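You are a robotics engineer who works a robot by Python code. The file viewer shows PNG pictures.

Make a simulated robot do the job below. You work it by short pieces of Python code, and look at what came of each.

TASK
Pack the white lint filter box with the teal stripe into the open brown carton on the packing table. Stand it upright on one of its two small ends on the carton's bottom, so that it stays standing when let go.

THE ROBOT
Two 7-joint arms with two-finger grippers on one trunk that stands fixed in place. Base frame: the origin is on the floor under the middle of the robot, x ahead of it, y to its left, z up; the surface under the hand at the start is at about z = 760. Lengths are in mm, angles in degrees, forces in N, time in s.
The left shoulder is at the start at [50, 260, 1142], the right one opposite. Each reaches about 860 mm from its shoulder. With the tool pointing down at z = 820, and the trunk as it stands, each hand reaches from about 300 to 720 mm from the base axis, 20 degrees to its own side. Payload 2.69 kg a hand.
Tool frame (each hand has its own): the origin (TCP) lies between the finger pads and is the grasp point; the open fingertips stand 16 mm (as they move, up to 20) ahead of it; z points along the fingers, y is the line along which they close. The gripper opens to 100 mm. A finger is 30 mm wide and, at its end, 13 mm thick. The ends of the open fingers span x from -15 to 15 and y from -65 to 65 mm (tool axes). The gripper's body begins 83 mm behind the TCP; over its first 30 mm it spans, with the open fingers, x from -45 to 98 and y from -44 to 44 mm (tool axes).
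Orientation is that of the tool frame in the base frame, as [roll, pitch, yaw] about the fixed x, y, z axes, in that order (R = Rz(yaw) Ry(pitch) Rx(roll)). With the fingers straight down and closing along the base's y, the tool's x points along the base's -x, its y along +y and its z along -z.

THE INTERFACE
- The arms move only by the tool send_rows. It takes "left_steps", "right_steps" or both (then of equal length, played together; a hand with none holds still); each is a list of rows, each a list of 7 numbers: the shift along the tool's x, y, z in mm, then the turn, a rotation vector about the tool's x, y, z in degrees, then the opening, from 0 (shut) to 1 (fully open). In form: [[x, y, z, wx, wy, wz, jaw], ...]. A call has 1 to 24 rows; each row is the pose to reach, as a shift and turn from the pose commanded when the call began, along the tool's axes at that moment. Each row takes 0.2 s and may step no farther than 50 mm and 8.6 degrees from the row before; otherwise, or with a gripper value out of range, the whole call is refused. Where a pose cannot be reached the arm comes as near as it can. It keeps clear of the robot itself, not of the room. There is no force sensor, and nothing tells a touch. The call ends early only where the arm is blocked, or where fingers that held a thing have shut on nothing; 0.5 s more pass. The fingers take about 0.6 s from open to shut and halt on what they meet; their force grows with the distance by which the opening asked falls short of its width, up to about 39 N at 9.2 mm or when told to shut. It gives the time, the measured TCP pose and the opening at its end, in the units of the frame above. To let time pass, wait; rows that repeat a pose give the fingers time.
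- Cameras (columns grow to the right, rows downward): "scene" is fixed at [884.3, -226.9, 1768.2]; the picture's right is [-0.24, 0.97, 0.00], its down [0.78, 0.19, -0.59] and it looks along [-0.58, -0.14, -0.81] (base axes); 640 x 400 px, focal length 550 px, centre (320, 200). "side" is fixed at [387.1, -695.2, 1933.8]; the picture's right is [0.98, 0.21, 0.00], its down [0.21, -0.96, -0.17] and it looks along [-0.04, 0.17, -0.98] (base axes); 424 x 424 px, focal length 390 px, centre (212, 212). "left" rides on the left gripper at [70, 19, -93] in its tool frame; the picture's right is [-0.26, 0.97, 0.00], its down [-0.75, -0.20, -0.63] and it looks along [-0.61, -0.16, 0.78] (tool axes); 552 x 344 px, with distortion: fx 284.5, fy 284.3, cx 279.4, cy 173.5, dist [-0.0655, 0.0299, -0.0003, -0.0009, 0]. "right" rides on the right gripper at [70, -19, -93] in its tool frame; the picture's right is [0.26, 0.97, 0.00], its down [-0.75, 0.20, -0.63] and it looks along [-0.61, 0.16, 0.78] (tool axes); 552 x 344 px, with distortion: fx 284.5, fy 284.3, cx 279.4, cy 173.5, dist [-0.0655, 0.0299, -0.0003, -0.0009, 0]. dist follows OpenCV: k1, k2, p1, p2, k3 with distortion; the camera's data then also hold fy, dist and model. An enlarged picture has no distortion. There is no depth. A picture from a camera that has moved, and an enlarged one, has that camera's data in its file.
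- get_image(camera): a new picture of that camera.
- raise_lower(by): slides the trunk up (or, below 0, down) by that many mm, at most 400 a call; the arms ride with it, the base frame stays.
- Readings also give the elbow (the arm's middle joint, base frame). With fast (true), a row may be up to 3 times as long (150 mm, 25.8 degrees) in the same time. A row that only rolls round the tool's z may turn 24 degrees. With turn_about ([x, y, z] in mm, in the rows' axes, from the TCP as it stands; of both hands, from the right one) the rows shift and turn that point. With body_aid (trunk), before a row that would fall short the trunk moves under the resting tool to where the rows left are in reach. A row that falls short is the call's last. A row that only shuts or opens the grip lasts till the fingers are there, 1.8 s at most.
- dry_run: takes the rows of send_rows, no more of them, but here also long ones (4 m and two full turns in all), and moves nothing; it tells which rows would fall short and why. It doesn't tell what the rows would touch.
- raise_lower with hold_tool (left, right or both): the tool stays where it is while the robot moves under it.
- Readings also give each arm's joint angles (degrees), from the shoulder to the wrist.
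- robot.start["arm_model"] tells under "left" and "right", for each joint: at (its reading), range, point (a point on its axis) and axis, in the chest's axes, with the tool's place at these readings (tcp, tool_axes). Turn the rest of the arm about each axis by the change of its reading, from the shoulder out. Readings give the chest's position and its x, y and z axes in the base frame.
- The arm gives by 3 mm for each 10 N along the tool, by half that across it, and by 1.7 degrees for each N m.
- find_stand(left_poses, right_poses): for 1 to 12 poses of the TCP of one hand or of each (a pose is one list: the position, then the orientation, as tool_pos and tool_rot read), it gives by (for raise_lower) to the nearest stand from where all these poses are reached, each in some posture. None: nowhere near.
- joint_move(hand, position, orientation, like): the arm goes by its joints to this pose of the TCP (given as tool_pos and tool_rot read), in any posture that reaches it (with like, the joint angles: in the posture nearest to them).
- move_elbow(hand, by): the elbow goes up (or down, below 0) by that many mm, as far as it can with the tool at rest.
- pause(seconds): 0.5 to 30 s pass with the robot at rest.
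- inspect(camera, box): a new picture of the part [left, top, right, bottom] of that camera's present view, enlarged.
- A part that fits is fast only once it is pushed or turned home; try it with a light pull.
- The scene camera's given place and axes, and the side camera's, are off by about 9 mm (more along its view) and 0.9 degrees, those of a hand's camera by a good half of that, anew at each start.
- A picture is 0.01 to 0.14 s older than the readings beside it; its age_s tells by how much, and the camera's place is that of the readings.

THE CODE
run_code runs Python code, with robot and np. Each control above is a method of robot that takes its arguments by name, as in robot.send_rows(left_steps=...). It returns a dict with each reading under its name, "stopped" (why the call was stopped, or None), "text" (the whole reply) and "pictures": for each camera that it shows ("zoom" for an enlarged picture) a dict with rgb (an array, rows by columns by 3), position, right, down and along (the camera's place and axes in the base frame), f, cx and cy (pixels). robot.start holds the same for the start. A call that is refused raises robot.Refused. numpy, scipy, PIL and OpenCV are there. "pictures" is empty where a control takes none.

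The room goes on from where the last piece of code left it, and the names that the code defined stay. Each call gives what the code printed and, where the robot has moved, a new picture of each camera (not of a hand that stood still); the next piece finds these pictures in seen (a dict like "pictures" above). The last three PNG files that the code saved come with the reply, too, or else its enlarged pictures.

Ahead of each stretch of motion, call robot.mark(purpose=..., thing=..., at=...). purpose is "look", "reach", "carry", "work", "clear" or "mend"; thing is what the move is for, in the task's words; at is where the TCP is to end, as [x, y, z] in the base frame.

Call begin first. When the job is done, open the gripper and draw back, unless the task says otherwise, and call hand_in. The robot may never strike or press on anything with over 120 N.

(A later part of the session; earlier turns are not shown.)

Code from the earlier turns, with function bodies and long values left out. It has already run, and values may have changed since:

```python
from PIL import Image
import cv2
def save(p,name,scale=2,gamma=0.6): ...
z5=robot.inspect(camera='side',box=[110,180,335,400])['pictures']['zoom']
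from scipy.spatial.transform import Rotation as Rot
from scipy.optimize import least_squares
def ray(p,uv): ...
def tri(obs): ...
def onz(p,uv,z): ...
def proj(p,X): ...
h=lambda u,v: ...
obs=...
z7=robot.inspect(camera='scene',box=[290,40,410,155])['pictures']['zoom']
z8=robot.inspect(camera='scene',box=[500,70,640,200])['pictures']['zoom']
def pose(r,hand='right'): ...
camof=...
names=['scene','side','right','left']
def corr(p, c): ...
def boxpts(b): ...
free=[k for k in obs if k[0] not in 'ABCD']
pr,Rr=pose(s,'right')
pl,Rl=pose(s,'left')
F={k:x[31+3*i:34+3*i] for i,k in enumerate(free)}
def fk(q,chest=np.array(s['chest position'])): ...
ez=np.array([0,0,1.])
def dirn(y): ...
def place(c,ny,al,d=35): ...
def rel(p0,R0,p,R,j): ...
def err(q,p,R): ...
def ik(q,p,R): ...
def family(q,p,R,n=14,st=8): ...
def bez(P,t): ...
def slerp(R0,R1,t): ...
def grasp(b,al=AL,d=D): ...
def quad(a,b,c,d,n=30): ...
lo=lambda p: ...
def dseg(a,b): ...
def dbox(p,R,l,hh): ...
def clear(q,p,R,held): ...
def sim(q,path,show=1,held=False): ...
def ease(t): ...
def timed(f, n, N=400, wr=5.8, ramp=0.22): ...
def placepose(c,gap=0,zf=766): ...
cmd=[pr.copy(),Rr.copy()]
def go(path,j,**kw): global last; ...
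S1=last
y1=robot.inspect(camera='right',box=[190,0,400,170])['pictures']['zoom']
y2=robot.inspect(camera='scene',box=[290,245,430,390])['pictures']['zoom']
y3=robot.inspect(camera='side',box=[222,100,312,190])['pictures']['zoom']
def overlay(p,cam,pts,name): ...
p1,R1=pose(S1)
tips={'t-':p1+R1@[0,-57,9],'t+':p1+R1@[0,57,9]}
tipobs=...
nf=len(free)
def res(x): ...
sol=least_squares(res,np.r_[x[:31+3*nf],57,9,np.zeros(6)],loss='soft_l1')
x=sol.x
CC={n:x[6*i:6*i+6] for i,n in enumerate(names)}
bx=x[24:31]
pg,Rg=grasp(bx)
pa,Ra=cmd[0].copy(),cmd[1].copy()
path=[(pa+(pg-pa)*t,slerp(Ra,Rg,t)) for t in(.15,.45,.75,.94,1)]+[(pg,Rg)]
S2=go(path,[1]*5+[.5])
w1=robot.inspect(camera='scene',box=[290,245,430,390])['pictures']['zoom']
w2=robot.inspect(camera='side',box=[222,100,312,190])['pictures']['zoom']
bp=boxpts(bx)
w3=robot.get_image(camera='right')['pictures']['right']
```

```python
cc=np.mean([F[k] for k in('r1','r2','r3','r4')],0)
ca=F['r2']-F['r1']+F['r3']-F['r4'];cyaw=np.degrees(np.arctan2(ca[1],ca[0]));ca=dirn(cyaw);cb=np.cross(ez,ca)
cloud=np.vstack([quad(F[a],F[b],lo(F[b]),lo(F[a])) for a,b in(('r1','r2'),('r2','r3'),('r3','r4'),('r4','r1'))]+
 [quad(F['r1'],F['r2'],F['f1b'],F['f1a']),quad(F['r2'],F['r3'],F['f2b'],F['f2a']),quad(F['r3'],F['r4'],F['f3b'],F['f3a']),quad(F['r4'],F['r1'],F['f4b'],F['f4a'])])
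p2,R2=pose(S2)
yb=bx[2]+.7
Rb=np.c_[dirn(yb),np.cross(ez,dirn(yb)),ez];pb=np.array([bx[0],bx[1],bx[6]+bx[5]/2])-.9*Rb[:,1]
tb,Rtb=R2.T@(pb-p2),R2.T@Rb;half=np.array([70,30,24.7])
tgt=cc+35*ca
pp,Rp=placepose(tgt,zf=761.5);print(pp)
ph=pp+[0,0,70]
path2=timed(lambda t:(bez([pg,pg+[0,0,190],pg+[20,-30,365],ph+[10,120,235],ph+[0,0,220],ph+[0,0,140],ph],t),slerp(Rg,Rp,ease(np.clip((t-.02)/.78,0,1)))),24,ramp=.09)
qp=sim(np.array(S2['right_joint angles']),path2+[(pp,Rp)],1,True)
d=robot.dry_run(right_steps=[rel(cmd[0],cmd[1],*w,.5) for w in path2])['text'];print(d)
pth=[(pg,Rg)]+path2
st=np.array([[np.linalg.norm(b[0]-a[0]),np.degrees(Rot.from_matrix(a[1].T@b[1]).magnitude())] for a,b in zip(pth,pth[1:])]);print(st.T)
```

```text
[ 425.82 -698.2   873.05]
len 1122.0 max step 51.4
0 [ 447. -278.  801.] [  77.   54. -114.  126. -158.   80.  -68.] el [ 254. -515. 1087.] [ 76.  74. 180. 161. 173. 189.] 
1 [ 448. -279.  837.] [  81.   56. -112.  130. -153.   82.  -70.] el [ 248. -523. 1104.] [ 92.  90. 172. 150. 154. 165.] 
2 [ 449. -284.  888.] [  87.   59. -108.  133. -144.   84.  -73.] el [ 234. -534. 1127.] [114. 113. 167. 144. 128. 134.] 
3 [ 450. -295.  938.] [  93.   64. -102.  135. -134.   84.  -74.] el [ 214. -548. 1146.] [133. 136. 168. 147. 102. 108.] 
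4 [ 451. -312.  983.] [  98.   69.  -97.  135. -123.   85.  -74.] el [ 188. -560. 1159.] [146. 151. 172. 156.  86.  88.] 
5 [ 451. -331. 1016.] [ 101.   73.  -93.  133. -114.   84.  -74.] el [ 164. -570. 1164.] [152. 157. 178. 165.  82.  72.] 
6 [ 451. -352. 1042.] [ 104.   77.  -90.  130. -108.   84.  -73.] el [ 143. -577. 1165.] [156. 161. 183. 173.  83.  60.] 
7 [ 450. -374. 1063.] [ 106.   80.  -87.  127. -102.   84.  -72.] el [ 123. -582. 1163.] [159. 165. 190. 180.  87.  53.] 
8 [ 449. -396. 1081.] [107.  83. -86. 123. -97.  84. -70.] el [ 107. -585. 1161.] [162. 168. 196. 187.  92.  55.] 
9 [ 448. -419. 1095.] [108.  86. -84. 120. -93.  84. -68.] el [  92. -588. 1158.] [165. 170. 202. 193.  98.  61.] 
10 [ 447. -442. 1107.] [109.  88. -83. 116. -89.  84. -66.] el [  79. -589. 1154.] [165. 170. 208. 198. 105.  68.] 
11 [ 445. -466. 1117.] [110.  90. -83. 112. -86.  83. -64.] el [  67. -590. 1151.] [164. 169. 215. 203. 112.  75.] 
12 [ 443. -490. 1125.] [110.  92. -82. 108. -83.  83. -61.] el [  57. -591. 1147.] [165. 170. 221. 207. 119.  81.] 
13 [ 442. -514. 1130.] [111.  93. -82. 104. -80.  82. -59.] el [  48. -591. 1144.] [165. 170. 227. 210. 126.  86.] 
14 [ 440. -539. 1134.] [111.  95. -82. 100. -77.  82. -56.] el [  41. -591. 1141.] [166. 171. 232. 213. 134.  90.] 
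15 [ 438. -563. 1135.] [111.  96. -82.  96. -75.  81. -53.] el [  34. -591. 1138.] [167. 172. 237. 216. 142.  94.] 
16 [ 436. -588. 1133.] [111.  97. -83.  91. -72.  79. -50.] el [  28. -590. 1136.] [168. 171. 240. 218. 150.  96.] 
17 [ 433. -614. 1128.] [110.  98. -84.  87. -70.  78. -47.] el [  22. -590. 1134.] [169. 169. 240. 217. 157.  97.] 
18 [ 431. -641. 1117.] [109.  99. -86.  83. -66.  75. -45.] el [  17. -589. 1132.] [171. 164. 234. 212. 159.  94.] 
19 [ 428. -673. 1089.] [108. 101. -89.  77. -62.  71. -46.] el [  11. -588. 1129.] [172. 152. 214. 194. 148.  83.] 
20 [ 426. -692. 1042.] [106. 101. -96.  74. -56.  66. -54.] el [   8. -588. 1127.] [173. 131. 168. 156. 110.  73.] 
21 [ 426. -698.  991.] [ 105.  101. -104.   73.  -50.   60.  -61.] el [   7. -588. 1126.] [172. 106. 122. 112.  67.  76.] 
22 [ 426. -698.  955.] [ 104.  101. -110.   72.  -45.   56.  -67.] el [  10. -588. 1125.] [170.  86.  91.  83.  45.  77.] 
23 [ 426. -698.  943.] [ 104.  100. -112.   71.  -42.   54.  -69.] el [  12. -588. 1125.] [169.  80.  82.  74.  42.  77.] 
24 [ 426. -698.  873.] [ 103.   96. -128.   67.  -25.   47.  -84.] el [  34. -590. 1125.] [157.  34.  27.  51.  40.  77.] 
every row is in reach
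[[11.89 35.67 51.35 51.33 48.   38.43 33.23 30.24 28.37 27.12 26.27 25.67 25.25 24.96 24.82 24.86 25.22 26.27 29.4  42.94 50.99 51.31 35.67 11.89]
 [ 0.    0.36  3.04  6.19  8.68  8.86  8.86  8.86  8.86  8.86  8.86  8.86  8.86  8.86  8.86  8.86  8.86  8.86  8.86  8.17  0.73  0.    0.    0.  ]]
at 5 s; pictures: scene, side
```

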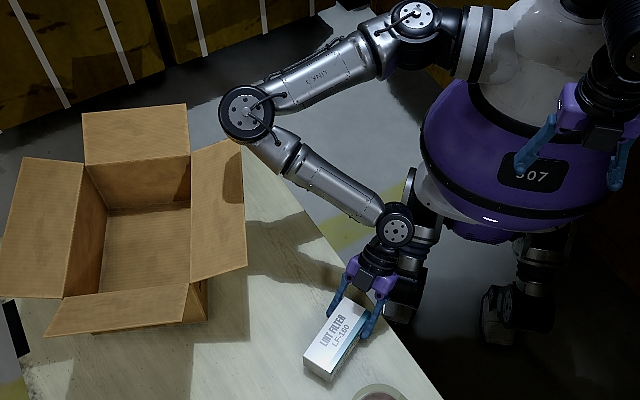

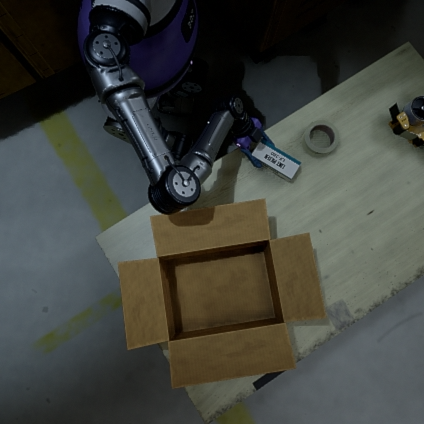

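```python
ph=pp+[0,0,130]
path2=timed(lambda t:(bez([pg,pg+[0,0,190],pg+[20,-30,365],pp+[10,120,305],pp+[0,0,290],pp+[0,0,220],ph],t),slerp(Rg,Rp,ease(np.clip((t-.02)/.80,0,1)))),24,ramp=.10,wr=5.83)
qp=sim(np.array(S2['right_joint angles']),path2,2,True)
pth=[(pg,Rg)]+path2
st=np.array([[np.linalg.norm(b[0]-a[0]),np.degrees(Rot.from_matrix(a[1].T@b[1]).magnitude())] for a,b in zip(pth,pth[1:])]);print(st.max(0))
d=robot.dry_run(right_steps=[rel(cmd[0],cmd[1],*w,.5) for w in path2])['text'];print(d)
if 'short' not in d and (st.max(0)<[50,8.6]).all():
    robot.mark(purpose='carry',thing='white lint filter box with the teal stripe',at=pp.round(1).tolist())
    S3=go(path2,.5)
```

```text
len 1077.0 max step 49.7
0 [ 447. -278.  800.] [  77.   53. -114.  126. -158.   80.  -68.] el [ 254. -515. 1087.] [ 76.  73. 180. 161. 173. 190.] 
2 [ 449. -282.  880.] [  86.   59. -109.  133. -146.   83.  -73.] el [ 237. -532. 1124.] [111. 110. 168. 144. 131. 138.] 
4 [ 451. -308.  975.] [  97.   68.  -98.  135. -125.   85.  -75.] el [ 193. -558. 1157.] [144. 149. 171. 154.  88.  92.] 
6 [ 451. -348. 1038.] [ 104.   76.  -91.  131. -109.   84.  -74.] el [ 147. -575. 1165.] [155. 161. 183. 172.  82.  63.] 
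8 [ 449. -391. 1078.] [107.  82. -86. 124. -98.  84. -72.] el [ 111. -585. 1162.] [162. 167. 195. 187.  91.  57.] 
10 [ 447. -437. 1106.] [109.  87. -84. 117. -90.  84. -69.] el [  83. -589. 1156.] [165. 170. 208. 199. 104.  70.] 
12 [ 444. -484. 1124.] [111.  91. -82. 109. -84.  84. -64.] el [  62. -591. 1149.] [165. 170. 221. 209. 118.  84.] 
14 [ 440. -532. 1135.] [111.  94. -82. 101. -79.  83. -59.] el [  46. -591. 1143.] [166. 171. 233. 217. 134.  94.] 
16 [ 436. -580. 1138.] [111.  96. -82.  92. -74.  81. -54.] el [  34. -591. 1138.] [167. 171. 244. 223. 151. 101.] 
18 [ 432. -628. 1131.] [111.  98. -84.  84. -69.  79. -48.] el [  25. -590. 1134.] [169. 168. 246. 223. 164. 103.] 
20 [ 427. -683. 1092.] [108. 100. -89.  75. -61.  73. -47.] el [  15. -589. 1130.] [171. 152. 214. 200. 154.  91.] 
22 [ 426. -698. 1013.] [ 105.  101. -100.   73.  -53.   63.  -58.] el [   8. -588. 1126.] [172. 118. 142. 132.  86.  77.] 
23 [ 426. -698. 1003.] [ 105.  101. -102.   73.  -51.   62.  -60.] el [   8. -588. 1126.] [172. 112. 133. 122.  77.  77.] 
[49.7   8.53]
every row is in reach
clock: 10.4
left_tool_pos: [375.3, -27.6, 1219.5]
left_tool_rot: [179.9, -0.1, 180.0]
left_finger_gap: 100.0
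left_joint angles: [118.0, 4.6, -73.5, 81.8, -63.2, 110.5, -93.6]
left_elbow: [339.4, 264.3, 1301.8]
right_tool_pos: [425.5, -699.6, 1002.3]
right_tool_rot: [-179.1, -50.1, 20.3]
right_finger_gap: 60.7
right_joint angles: [106.6, 101.3, -103.5, 72.7, -52.1, 61.7, -59.5]
right_elbow: [6.3, -589.3, 1123.6]
right joints allow a turn about the tool's z of: [230.0, -110.0]
trunk travel left (down, up): [-200.0, 122.0]
chest position: [0.6, -0.1, 1143.9]
chest axes: [[1.0, 0.0, 0.0], [0.0, 1.0, 0.0], [0.0, 0.0, 1.0]]
error [-0.32 -1.4  -0.75] [-0.36 -0.03 -0.23]
at 10 s; pictures: scene, right, side
```

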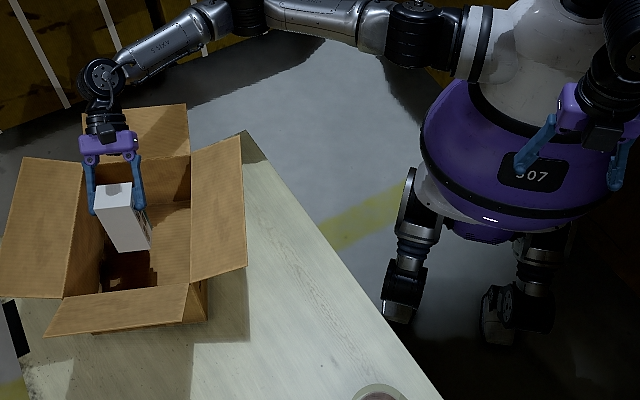

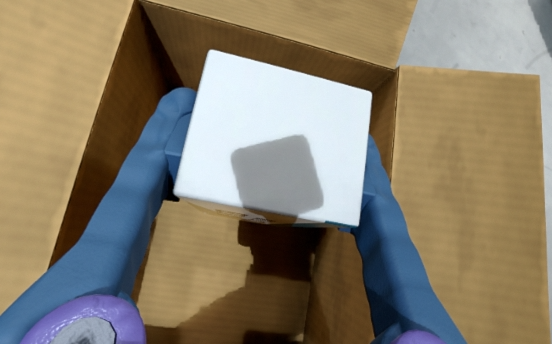

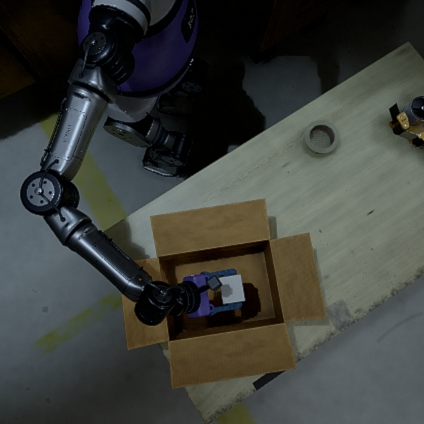

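```python
p3,R3=pose(S3)
def heldpts(p,R):
    d={}
    for k,(a,b) in dict(A=(-1,-1),B=(-1,1),C=(1,1),D=(1,-1)).items():
        d[k]=p+R@(tb+Rtb@(half*[a,b,1]));d[k+'b']=p+R@(tb+Rtb@(half*[a,b,-1]))
    return d
v1=robot.inspect(camera='scene',box=[60,160,190,270])['pictures']['zoom']
v2=robot.inspect(camera='side',box=[185,250,265,330])['pictures']['zoom']
v3=robot.get_image(camera='right')['pictures']['right']
hp=heldpts(p3,R3)
overlay(v1,'scene',hp,'d1.png');overlay(v2,'side',hp,'d2.png');overlay(v3,'right',{**hp,**{k:F[k] for k in('r2','r3','f1b')}},'d3.png')
print(hp)
```

```text
d1.png A [682. 172.]; d1.png Ab [665. 344.]; d1.png B [418. 197.]; d1.png Bb [393. 371.]; d1.png C [596. 523.]; d1.png Cb [579. 686.]; d1.png D [830. 499.]; d1.png Db [819. 661.]; 
d2.png A [404. 285.]; d2.png Ab [628. 251.]; d2.png B [446. 566.]; d2.png Bb [674. 531.]; d2.png C [430. 540.]; d2.png Cb [627. 510.]; d2.png D [394. 297.]; d2.png Db [589. 268.]; 
d3.png A [350. 393.]; d3.png Ab [427.  95.]; d3.png B [735. 465.]; d3.png Bb [763. 187.]; d3.png C [560. 458.]; d3.png Cb [581. 339.]; d3.png D [408. 430.]; d3.png Db [436. 307.]; d3.png r2 [278.  23.]; d3.png r3 [788. 168.]; d3.png f1b [-198. -231.]; 
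{'A': array([ 398.01, -677.48, 1030.6 ]), 'Ab': array([ 444.23, -660.03, 1030.51]), 'B': array([ 419.2 , -733.61, 1030.97]), 'Bb': array([ 465.42, -716.16, 1030.88]), 'C': array([ 419.28, -734.49,  890.97]), 'Cb': array([ 465.5 , -717.05,  890.88]), 'D': array([ 398.09, -678.36,  890.6 ]), 'Db': array([ 444.3 , -660.91,  890.52])}
at 10 s; pictures: d1.png, d2.png, d3.png
```

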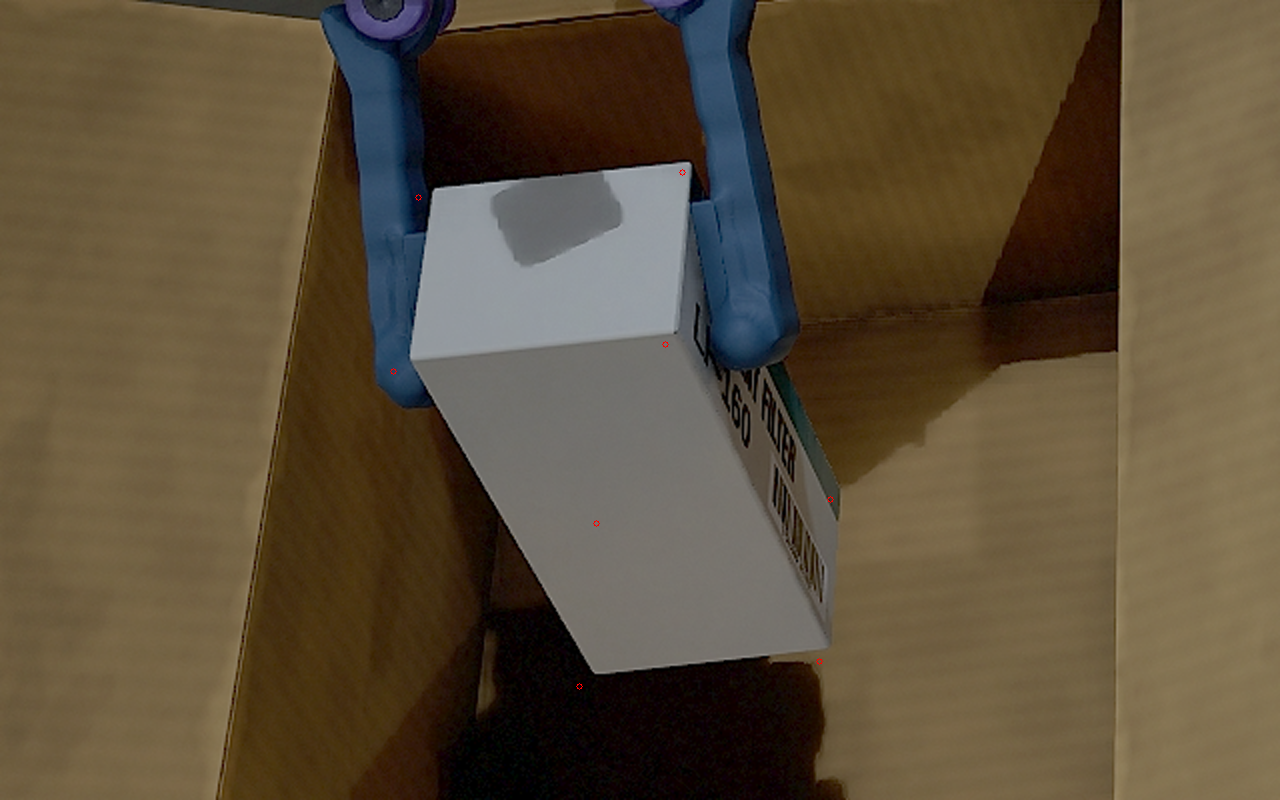

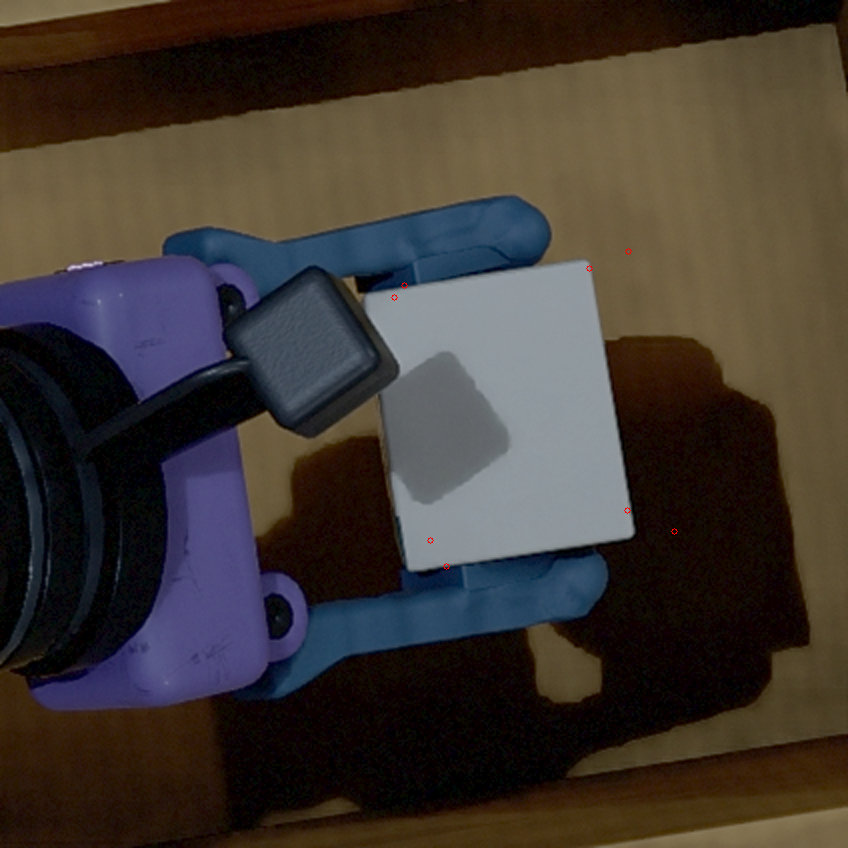

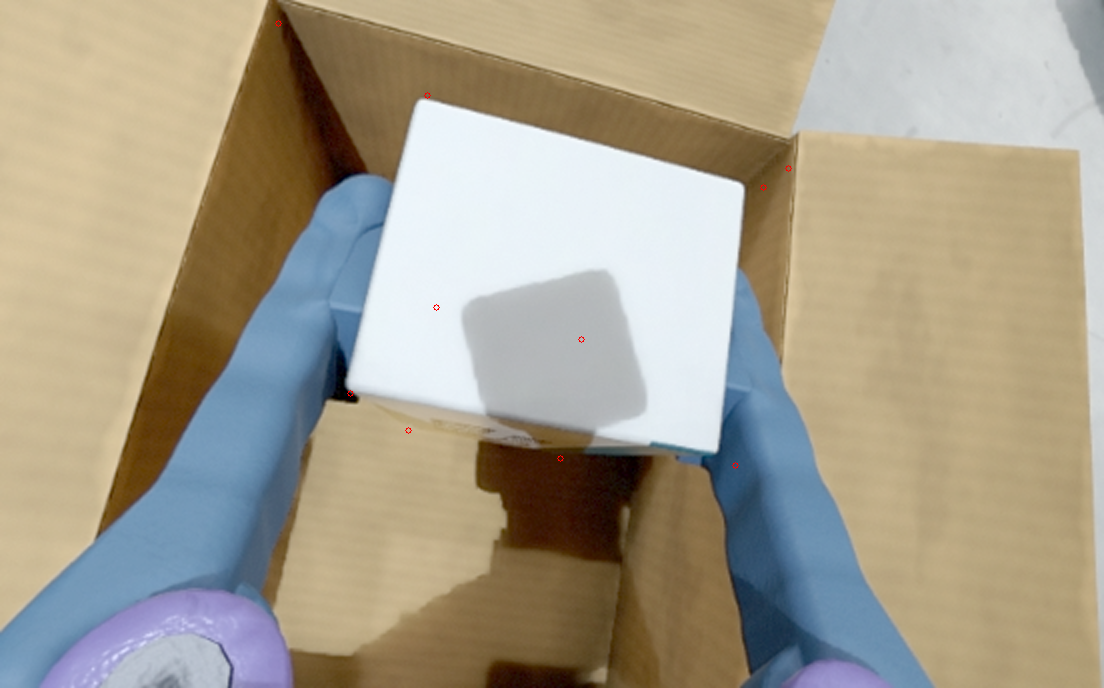

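```python
camof.update({id(v1):'scene',id(v2):'side',id(v3):'right',id(w1):'scene',id(w2):'side',id(w3):'right'})
obs['r2'].append((v3,h(274,-3)));obs['r3'].append((v3,h(795,137)))
hobs=[(v1,p3,R3,dict(A=(691,161),Ab=(676,334),B=(432,187),Bb=(410,360),Cb=(594,675),Db=(831,649),D=(840,491))),
(v2,p3,R3,dict(A=(361,293),Ab=(589,259),B=(408,572),Bb=(636,537))),
(v3,p3,R3,dict(A=(346,389),Ab=(418,96),B=(718,454),Bb=(745,182))),
(w1,p2,R2,dict(A=(555,283),B=(702,371),C=(477,712),D=(326,610),Cb=(476,761))),
(w2,p2,R2,dict(A=(281,515),C=(750,588),D=(655,739),Db=(627,777)))]
obs['f3a']=[(z5,h(701,719)),(v3,h(1079,150))]
free2=free+['f3a'];nf2=len(free2)
def res2(x):
    C={n:x[6*i:6*i+6] for i,n in enumerate(names)}
    pts=boxpts(x[24:31])
    for i,k in enumerate(free2): pts[k]=x[31+3*i:34+3*i]
    e=x[31+3*nf2:]
    cache={}
    def cp(p):
        if id(p) not in cache: cache[id(p)]=corr(p,C[camof[id(p)]]+(e[2:8] if p is y1 else 0))
        return cache[id(p)]
    r=[]
    for k,o in obs.items():
        for p,uv in o: r+=list((proj(cp(p),pts[k])[0]-uv)/(1.5 if (p is y1 or p is v3) else 1.0))
    for p,uv,pt,Rt,sg in tipobs: r+=list((proj(cp(p),pt+Rt@[0,sg*e[0],e[1]])[0]-uv)/(4. if p is z7 or p is z8 else 2))
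    t_=tb+e[8:11];R_=Rtb@Rot.from_rotvec(e[11:14],degrees=True).as_matrix();hf=x[27:30]/2
    sg4=dict(A=(-1,-1),B=(-1,1),C=(1,1),D=(1,-1))
    cor=lambda k:t_+R_@(hf*[*sg4[k[0]],-1 if len(k)>1 else 1])
    for p,pt,Rt,dd in hobs:
        for k,uv in dd.items(): r+=list((proj(cp(p),pt+Rt@cor(k))[0]-h(*uv))/1.5)
    for k in('Ab','Bb','Cb','Db'): r.append(((p2+R2@cor(k))[2]-x[30])/1.)
    r.append((t_-R_[:,0]*(t_@R_[:,0]))[1]/.7)
    for n in names:
        sg=np.array([5,5,8,.55,.55,.55])*(1 if n in('scene','side') else .6)
        r+=list(C[n]/sg)
    r+=list(e[2:8]/[1,1,1,.2,.2,.2]);r+=[(e[0]-57)/3,(e[1]-8.5)/1.5]
    for k in('spot','spot2','shc','tc'): r.append((pts[k][2]-x[30])/.5)
    for k in('r2','r3','r4'): r.append((pts[k][2]-pts['r1'][2])/1.5)
    r.append((x[30]-760)/5)
    r+=list((pts['b4']-pts['r4'])[:2]/3)
    return np.array(r)
sol=least_squares(res2,np.r_[x[:31+3*nf],F['f3a'],58,9,np.zeros(12)],loss='soft_l1')
xx=sol.x;print(sol.cost,len(sol.fun),np.abs(sol.fun).max())
CC={n:xx[6*i:6*i+6] for i,n in enumerate(names)};e=xx[31+3*nf2:];print(CC,e)
print('box',xx[24:31], np.sqrt(np.diag(np.linalg.inv(sol.jac.T@sol.jac)))[24:31])
F.update({k:xx[31+3*i:34+3*i] for i,k in enumerate(free2)})
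for k in F: print(k,F[k])
tb2=tb+e[8:11];Rtb2=Rtb@Rot.from_rotvec(e[11:14],degrees=True).as_matrix()
print('axis now',R3@Rtb2[:,0],'tcp to far end',tb2@Rtb2[:,0]+xx[27]/2)
```

```text
41.10323343920243 251 2.23199126931911
{'scene': array([ 2.67, -5.31,  5.17, -0.36, -0.34,  0.22]), 'side': array([ 4.22, -4.9 , -5.94,  0.15, -0.71,  0.04]), 'right': array([ 3.44,  4.54, -0.55,  0.36,  0.67, -0.02]), 'left': array([ 1.94,  2.11, -2.04, -0.  ,  0.39, -0.29])} [58.24  9.18 -2.01 -0.23  0.83 -0.08 -0.08 -0.08 -4.16 -0.15 -1.94 -0.58  0.09  0.08]
box [ 488.19 -292.91  -21.01  139.21   59.13   49.27  761.2 ] [0.99 0.56 0.16 0.39 0.24 0.34 1.13]
r1 [ 228.4  -660.27  919.92]
r2 [ 501.02 -554.45  920.09]
r3 [ 579.56 -751.77  920.28]
r4 [ 303.98 -857.6   919.43]
f1a [ 187.84 -564.48  958.2 ]
f1b [ 466.11 -457.05  957.52]
f2a [ 589.65 -521.72  970.16]
f2b [ 664.61 -716.46  972.83]
f3b [ 339.42 -955.35  958.3 ]
f4a [ 216.46 -890.92  971.18]
f4b [ 140.41 -695.45  971.04]
b4 [ 304.36 -858.69  767.62]
spot [ 664.17 -475.    761.24]
spot2 [ 803.38 -385.46  761.1 ]
shc [ 521.52 -456.91  761.06]
tc [  -0.03 -637.79  761.22]
f3a [ 617.3  -845.74  960.14]
axis now [ 0.   -0.01 -1.  ] tcp to far end 113.10651096667918
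at 10 s; pictures: none, as the robot has not moved
```

```python
cc=np.mean([F[k] for k in('r1','r2','r3','r4')],0)
ca=F['r2']-F['r1']+F['r3']-F['r4'];cyaw=np.degrees(np.arctan2(ca[1],ca[0]));ca=dirn(cyaw);cb=np.cross(ez,ca)
cloud=np.vstack([quad(F[a],F[b],lo(F[b]),lo(F[a])) for a,b in(('r1','r2'),('r2','r3'),('r3','r4'),('r4','r1'))]+
 [quad(F['r1'],F['r2'],F['f1b'],F['f1a']),quad(F['r2'],F['r3'],F['f2b'],F['f2a']),quad(F['r3'],F['r4'],F['f3b'],F['f3a']),quad(F['r4'],F['r1'],F['f4b'],F['f4a'])])
tb,Rtb=tb2,Rtb2
pp,Rp=placepose(cc+33*ca,zf=763.8);print(pp,cyaw)
pa,Ra=cmd[0].copy(),cmd[1].copy()
zs=[.06,.22,.42,.62,.78,.88,.94,.97,.988,1]
path3=[(np.r_[(pa+(pp-pa)*min(1,t/.7))[:2],pa[2]+(pp[2]-pa[2])*t],slerp(Ra,Rp,min(1,t/.7))) for t in zs]
sim(np.array(S3['right_joint angles']),path3,3,True)
d=robot.dry_run(right_steps=[rel(cmd[0],cmd[1],*w,.5) for w in path3])['text'];print(d)
if 'short' not in d:
    robot.mark(purpose='carry',thing='white lint filter box with the teal stripe',at=pp.round(1).tolist())
    S4=go(path3,.5)
    p4,R4=pose(S4);hp=heldpts(p4,R4);print(hp)
    k1=robot.inspect(camera='scene',box=[100,215,210,305])['pictures']['zoom']
    k2=robot.inspect(camera='side',box=[185,250,265,330])['pictures']['zoom']
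    k3=robot.get_image(camera='right')['pictures']['right']
    overlay(k1,'scene',hp,'e1.png');overlay(k2,'side',hp,'e2.png');overlay(k3,'right',hp,'e3.png')
```

```text
[ 431.82 -695.45  877.3 ] 21.10986639299346
0 [ 426. -698.  996.] [ 106.  101. -104.   73.  -51.   61.  -60.] el [   8. -588. 1124.] [169. 101. 118. 108.  65.  75.] 
3 [ 431. -696.  925.] [ 105.   99. -117.   71.  -40.   52.  -71.] el [  18. -589. 1124.] [163.  64.  62.  60.  41.  76.] 
6 [ 432. -695.  885.] [ 104.   96. -126.   68.  -29.   47.  -80.] el [  32. -590. 1125.] [156.  39.  32.  53.  40.  76.] 
9 [ 432. -695.  877.] [ 104.   96. -127.   68.  -27.   47.  -82.] el [  36. -590. 1125.] [154.  33.  26.  53.  40.  76.] 
every row is in reach
clock: 12.5
left_tool_pos: [375.5, -26.0, 1218.9]
left_tool_rot: [-180.0, 0.0, 180.0]
left_finger_gap: 100.0
left_joint angles: [118.0, 4.6, -73.5, 81.9, -63.2, 110.5, -93.6]
left_elbow: [341.2, 269.8, 1304.6]
right_tool_pos: [432.8, -695.8, 882.1]
right_tool_rot: [-178.9, -50.1, 19.8]
right_finger_gap: 60.7
right_joint angles: [100.6, 95.5, -124.1, 67.2, -26.1, 46.4, -82.1]
right_elbow: [37.7, -589.8, 1127.3]
right joints allow a turn about the tool's z of: [250.0, -90.0]
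trunk travel left (down, up): [-200.0, 122.0]
chest position: [-0.7, 0.5, 1143.2]
chest axes: [[1.0, 0.0, 0.0009], [0.0, 1.0, -0.0012], [-0.0009, 0.0012, 1.0]]
error [ 0.98 -0.35  4.8 ] [-0.29 -0.1  -0.19]
{'A': array([ 401.18, -675.16,  908.44]), 'Ab': array([ 447.32, -657.52,  908.43]), 'B': array([ 422.6 , -731.21,  908.76]), 'Bb': array([ 468.74, -713.57,  908.75]), 'C': array([ 422.84, -731.91,  768.76]), 'Cb': array([ 468.99, -714.27,  768.75]), 'D': array([ 401.42, -675.86,  768.44]), 'Db': array([ 447.56, -658.22,  768.44])}
e1.png A [601.  89.]; e1.png Ab [587. 289.]; e1.png B [311. 119.]; e1.png Bb [289. 321.]; e1.png C [490. 448.]; e1.png Cb [476. 637.]; e1.png D [751. 419.]; e1.png Db [743. 607.]; 
e2.png A [394. 289.]; e2.png Ab [592. 259.]; e2.png B [432. 537.]; e2.png Bb [632. 506.]; e2.png C [421. 516.]; e2.png Cb [597. 489.]; e2.png D [388. 298.]; e2.png Db [562. 272.]; 
e3.png A [329. 371.]; e3.png Ab [403.  81.]; e3.png B [710. 439.]; e3.png Bb [736. 168.]; e3.png C [553. 449.]; e3.png Cb [572. 330.]; e3.png D [401. 422.]; e3.png Db [428. 301.];
at 13 s; pictures: scene, right, side, e1.png, e2.png, e3.png
```

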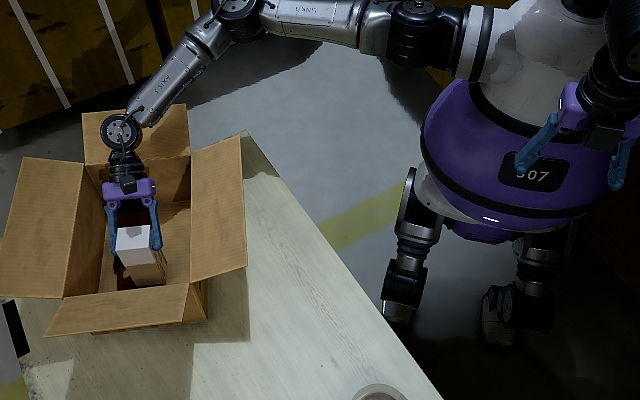

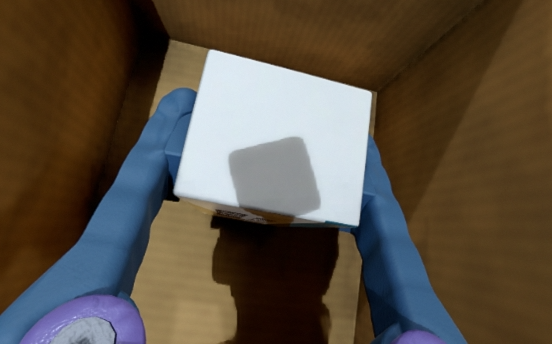

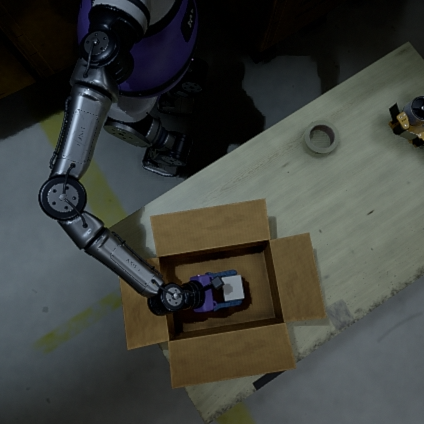

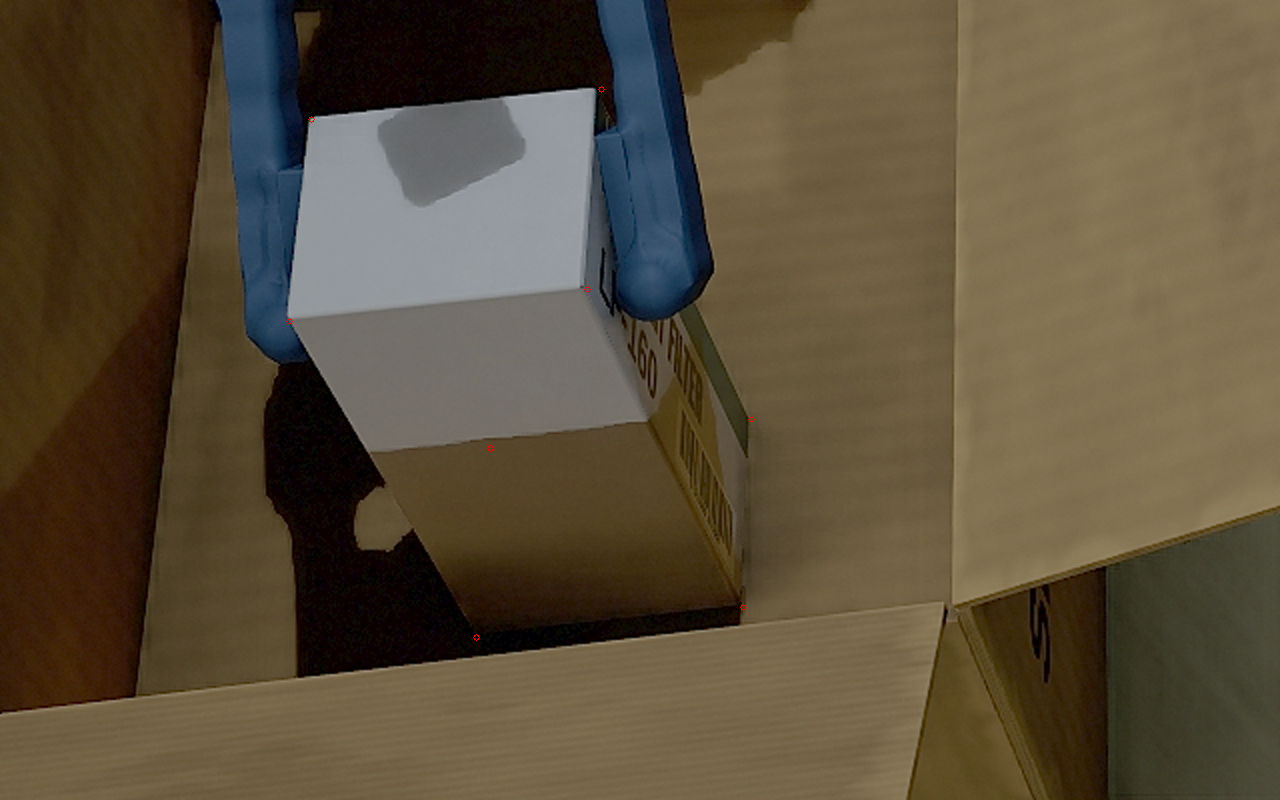

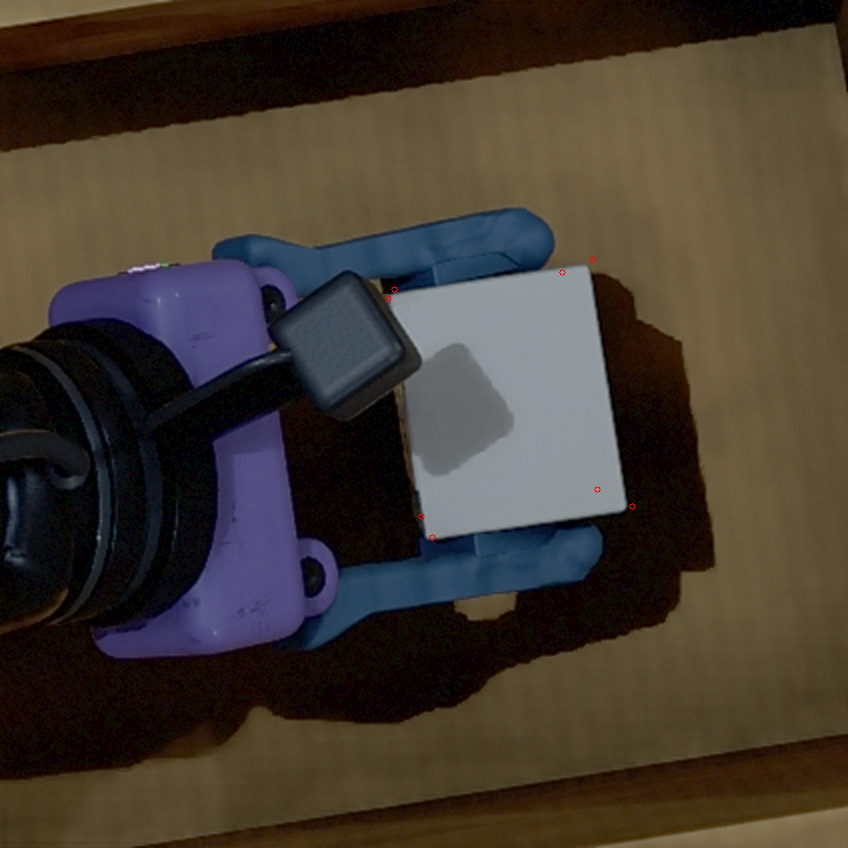

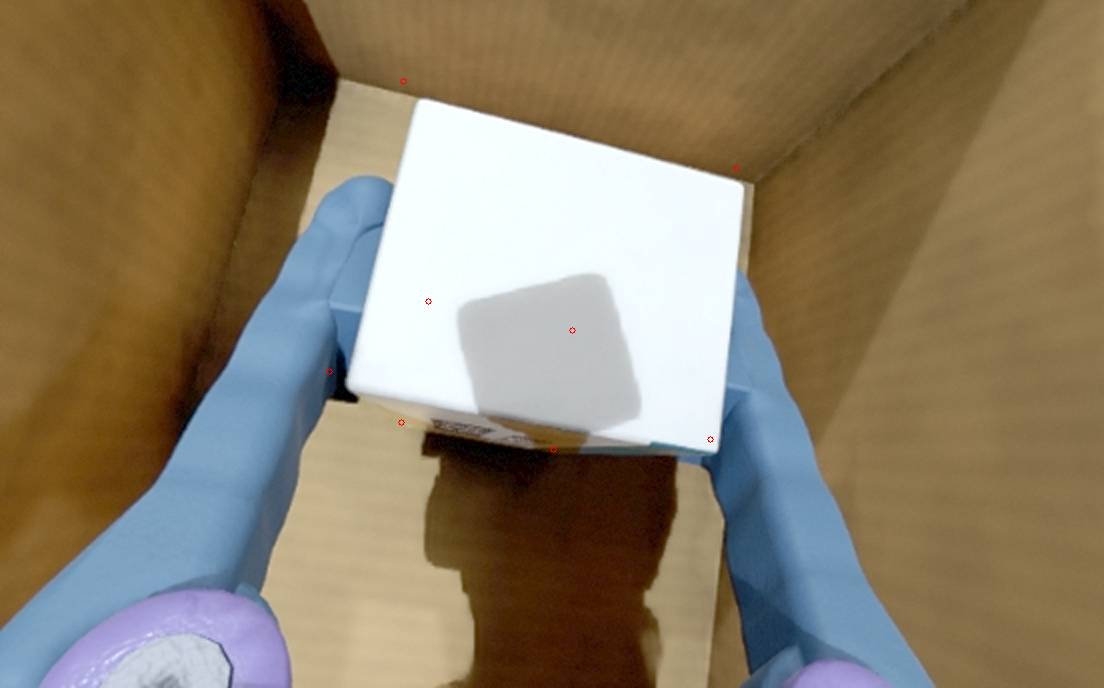

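```python
pa=cmd[0]+[0,0,4.5];Ra=cmd[1].copy()
pe=pa-60*ca+[0,0,190]
out=timed(lambda t:(bez([pa,pa-35*ca+[0,0,60],pe],t),Ra),8,ramp=.3)
path4=[(pa,Ra),(pa,Ra)]+out
sim(np.array(S4['right_joint angles']),path4,2)
js=[.56]+[1.]*(len(path4)-1)
d=robot.dry_run(right_steps=[rel(cmd[0],cmd[1],*w,j) for w,j in zip(path4,js)])['text'];print(d)
if 'short' not in d:
    robot.mark(purpose='clear',thing='white lint filter box with the teal stripe',at=pe.round(1).tolist())
    S5=go(path4,js)
    m1=robot.inspect(camera='scene',box=[100,215,210,305])['pictures']['zoom']
    m2=robot.inspect(camera='side',box=[110,180,335,400])['pictures']['zoom']
    overlay(m1,'scene',hp,'f1.png');save(m2,'f2.png')
```

```text
len 200.0 max step 35.3
0 [ 432. -695.  882.] [ 101.   96. -123.   68.  -27.   47.  -81.] el [  34. -590. 1127.] [156.  37.  30.  53.  40.] 
2 [ 428. -697.  888.] [ 101.   97. -122.   68.  -30.   48.  -80.] el [  29. -590. 1127.] [159.  41.  32.  51.  40.] 
4 [ 407. -705.  941.] [ 102.  103. -110.   72.  -42.   55.  -70.] el [  -2. -587. 1124.] [175.  66.  60.  67.  41.] 
6 [ 389. -712. 1009.] [102. 106. -97.  73. -51.  65. -61.] el [ -18. -584. 1125.] [187. 108. 110. 112.  75.] 
8 [ 377. -717. 1065.] [103. 105. -88.  72. -56.  74. -56.] el [ -17. -584. 1127.] [189. 139. 154. 155. 126.] 
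9 [ 376. -717. 1072.] [103. 105. -86.  72. -57.  75. -55.] el [ -16. -584. 1128.] [188. 143. 159. 161. 133.] 
every row is in reach
clock: 15.2
left_tool_pos: [375.7, -27.0, 1219.3]
left_tool_rot: [179.9, -0.1, 180.0]
left_finger_gap: 100.0
left_joint angles: [118.2, 4.5, -73.4, 81.5, -63.1, 110.7, -93.7]
left_elbow: [338.6, 267.9, 1303.9]
right_tool_pos: [375.8, -718.0, 1070.1]
right_tool_rot: [-178.8, -49.8, 19.7]
right_finger_gap: 100.0
right_joint angles: [99.4, 105.5, -84.2, 72.5, -56.3, 74.0, -55.2]
right_elbow: [-17.1, -584.8, 1131.6]
right joints allow a turn about the tool's z of: [230.0, -120.0]
trunk travel left (down, up): [-200.0, 122.0]
chest position: [-0.4, 1.1, 1140.4]
chest axes: [[1.0, 0.0, 0.0], [0.0, 1.0, -0.0001], [0.0, 0.0001, 1.0]]
error [-0.05 -0.94 -1.7 ] [-0.33  0.2  -0.21]
f1.png A [601.  89.]; f1.png Ab [587. 289.]; f1.png B [311. 119.]; f1.png Bb [289. 321.]; f1.png C [490. 448.]; f1.png Cb [476. 637.]; f1.png D [751. 419.]; f1.png Db [743. 607.];
at 15 s; pictures: scene, right, side, f1.png, f2.png
```

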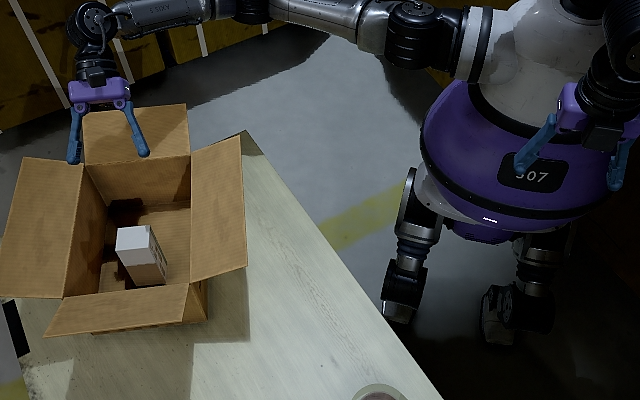

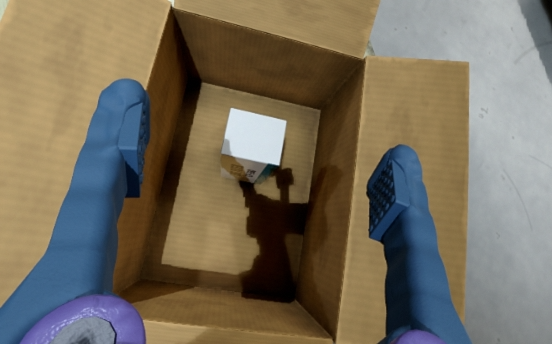

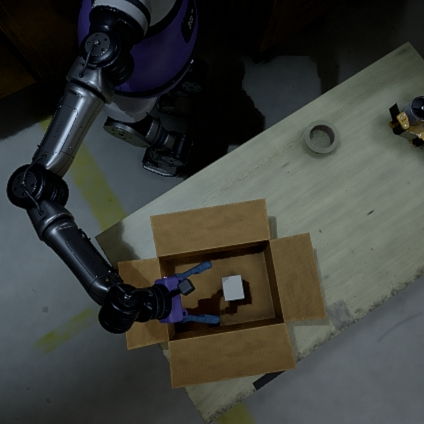

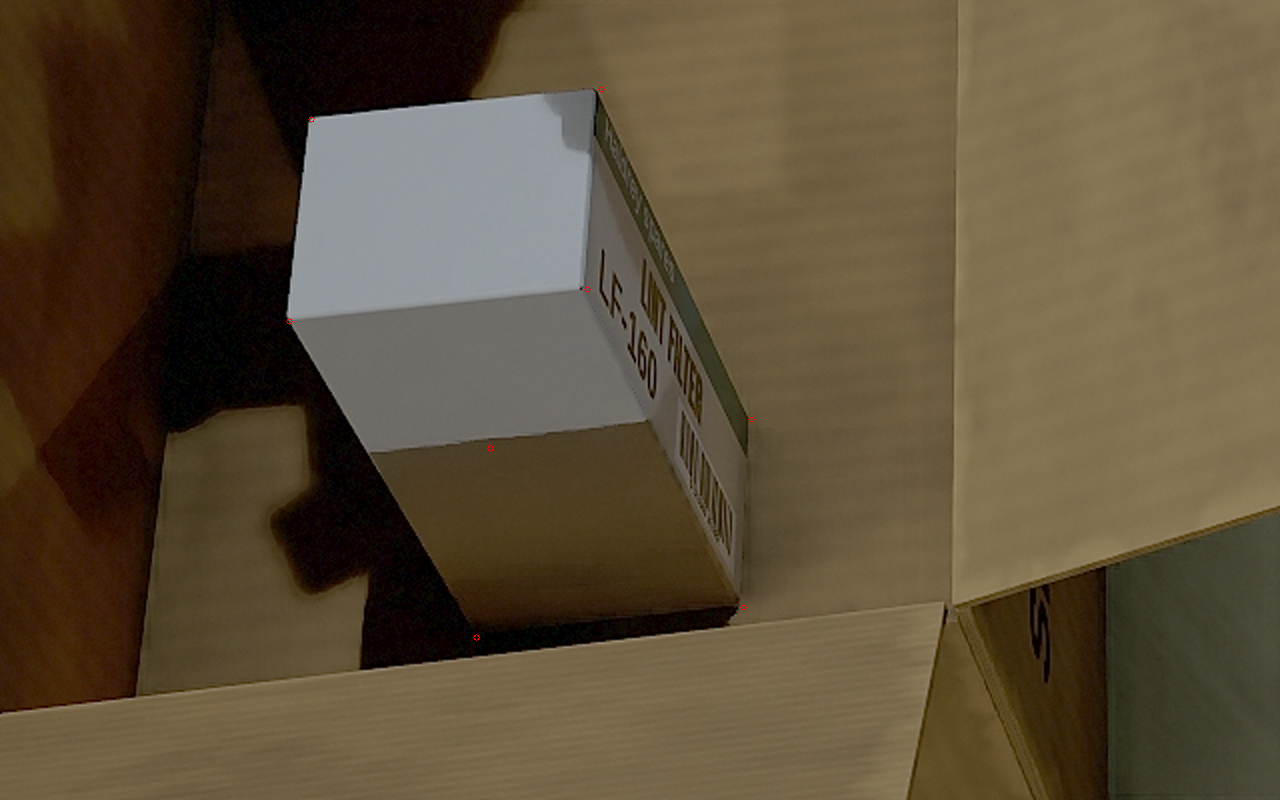

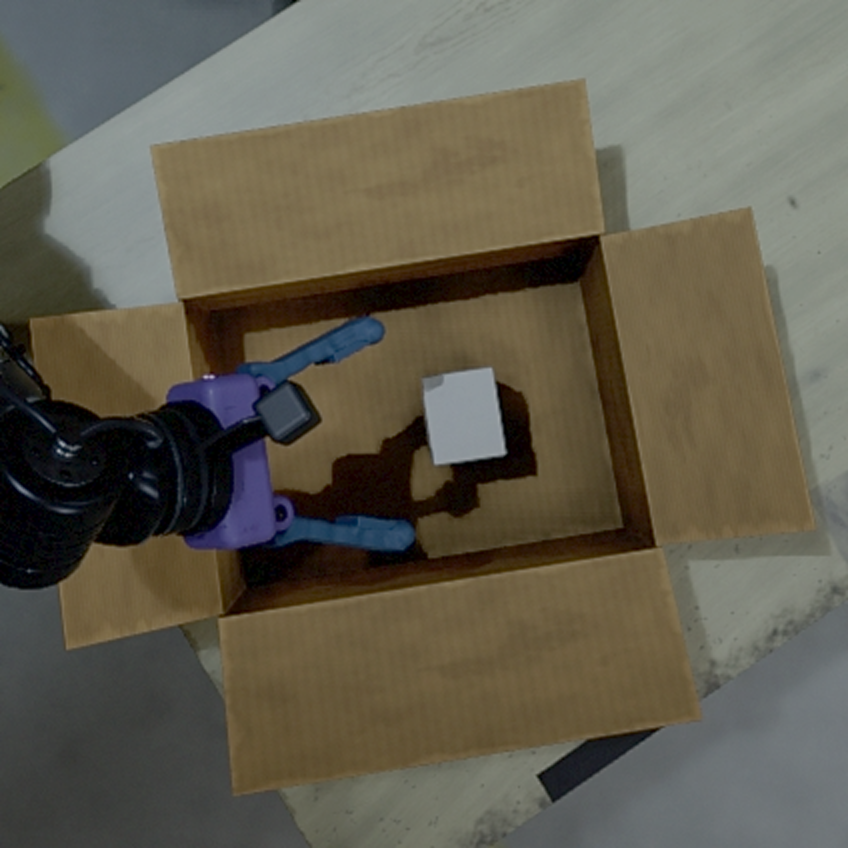

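Request:
hand_in()

```text
Handed in.
```

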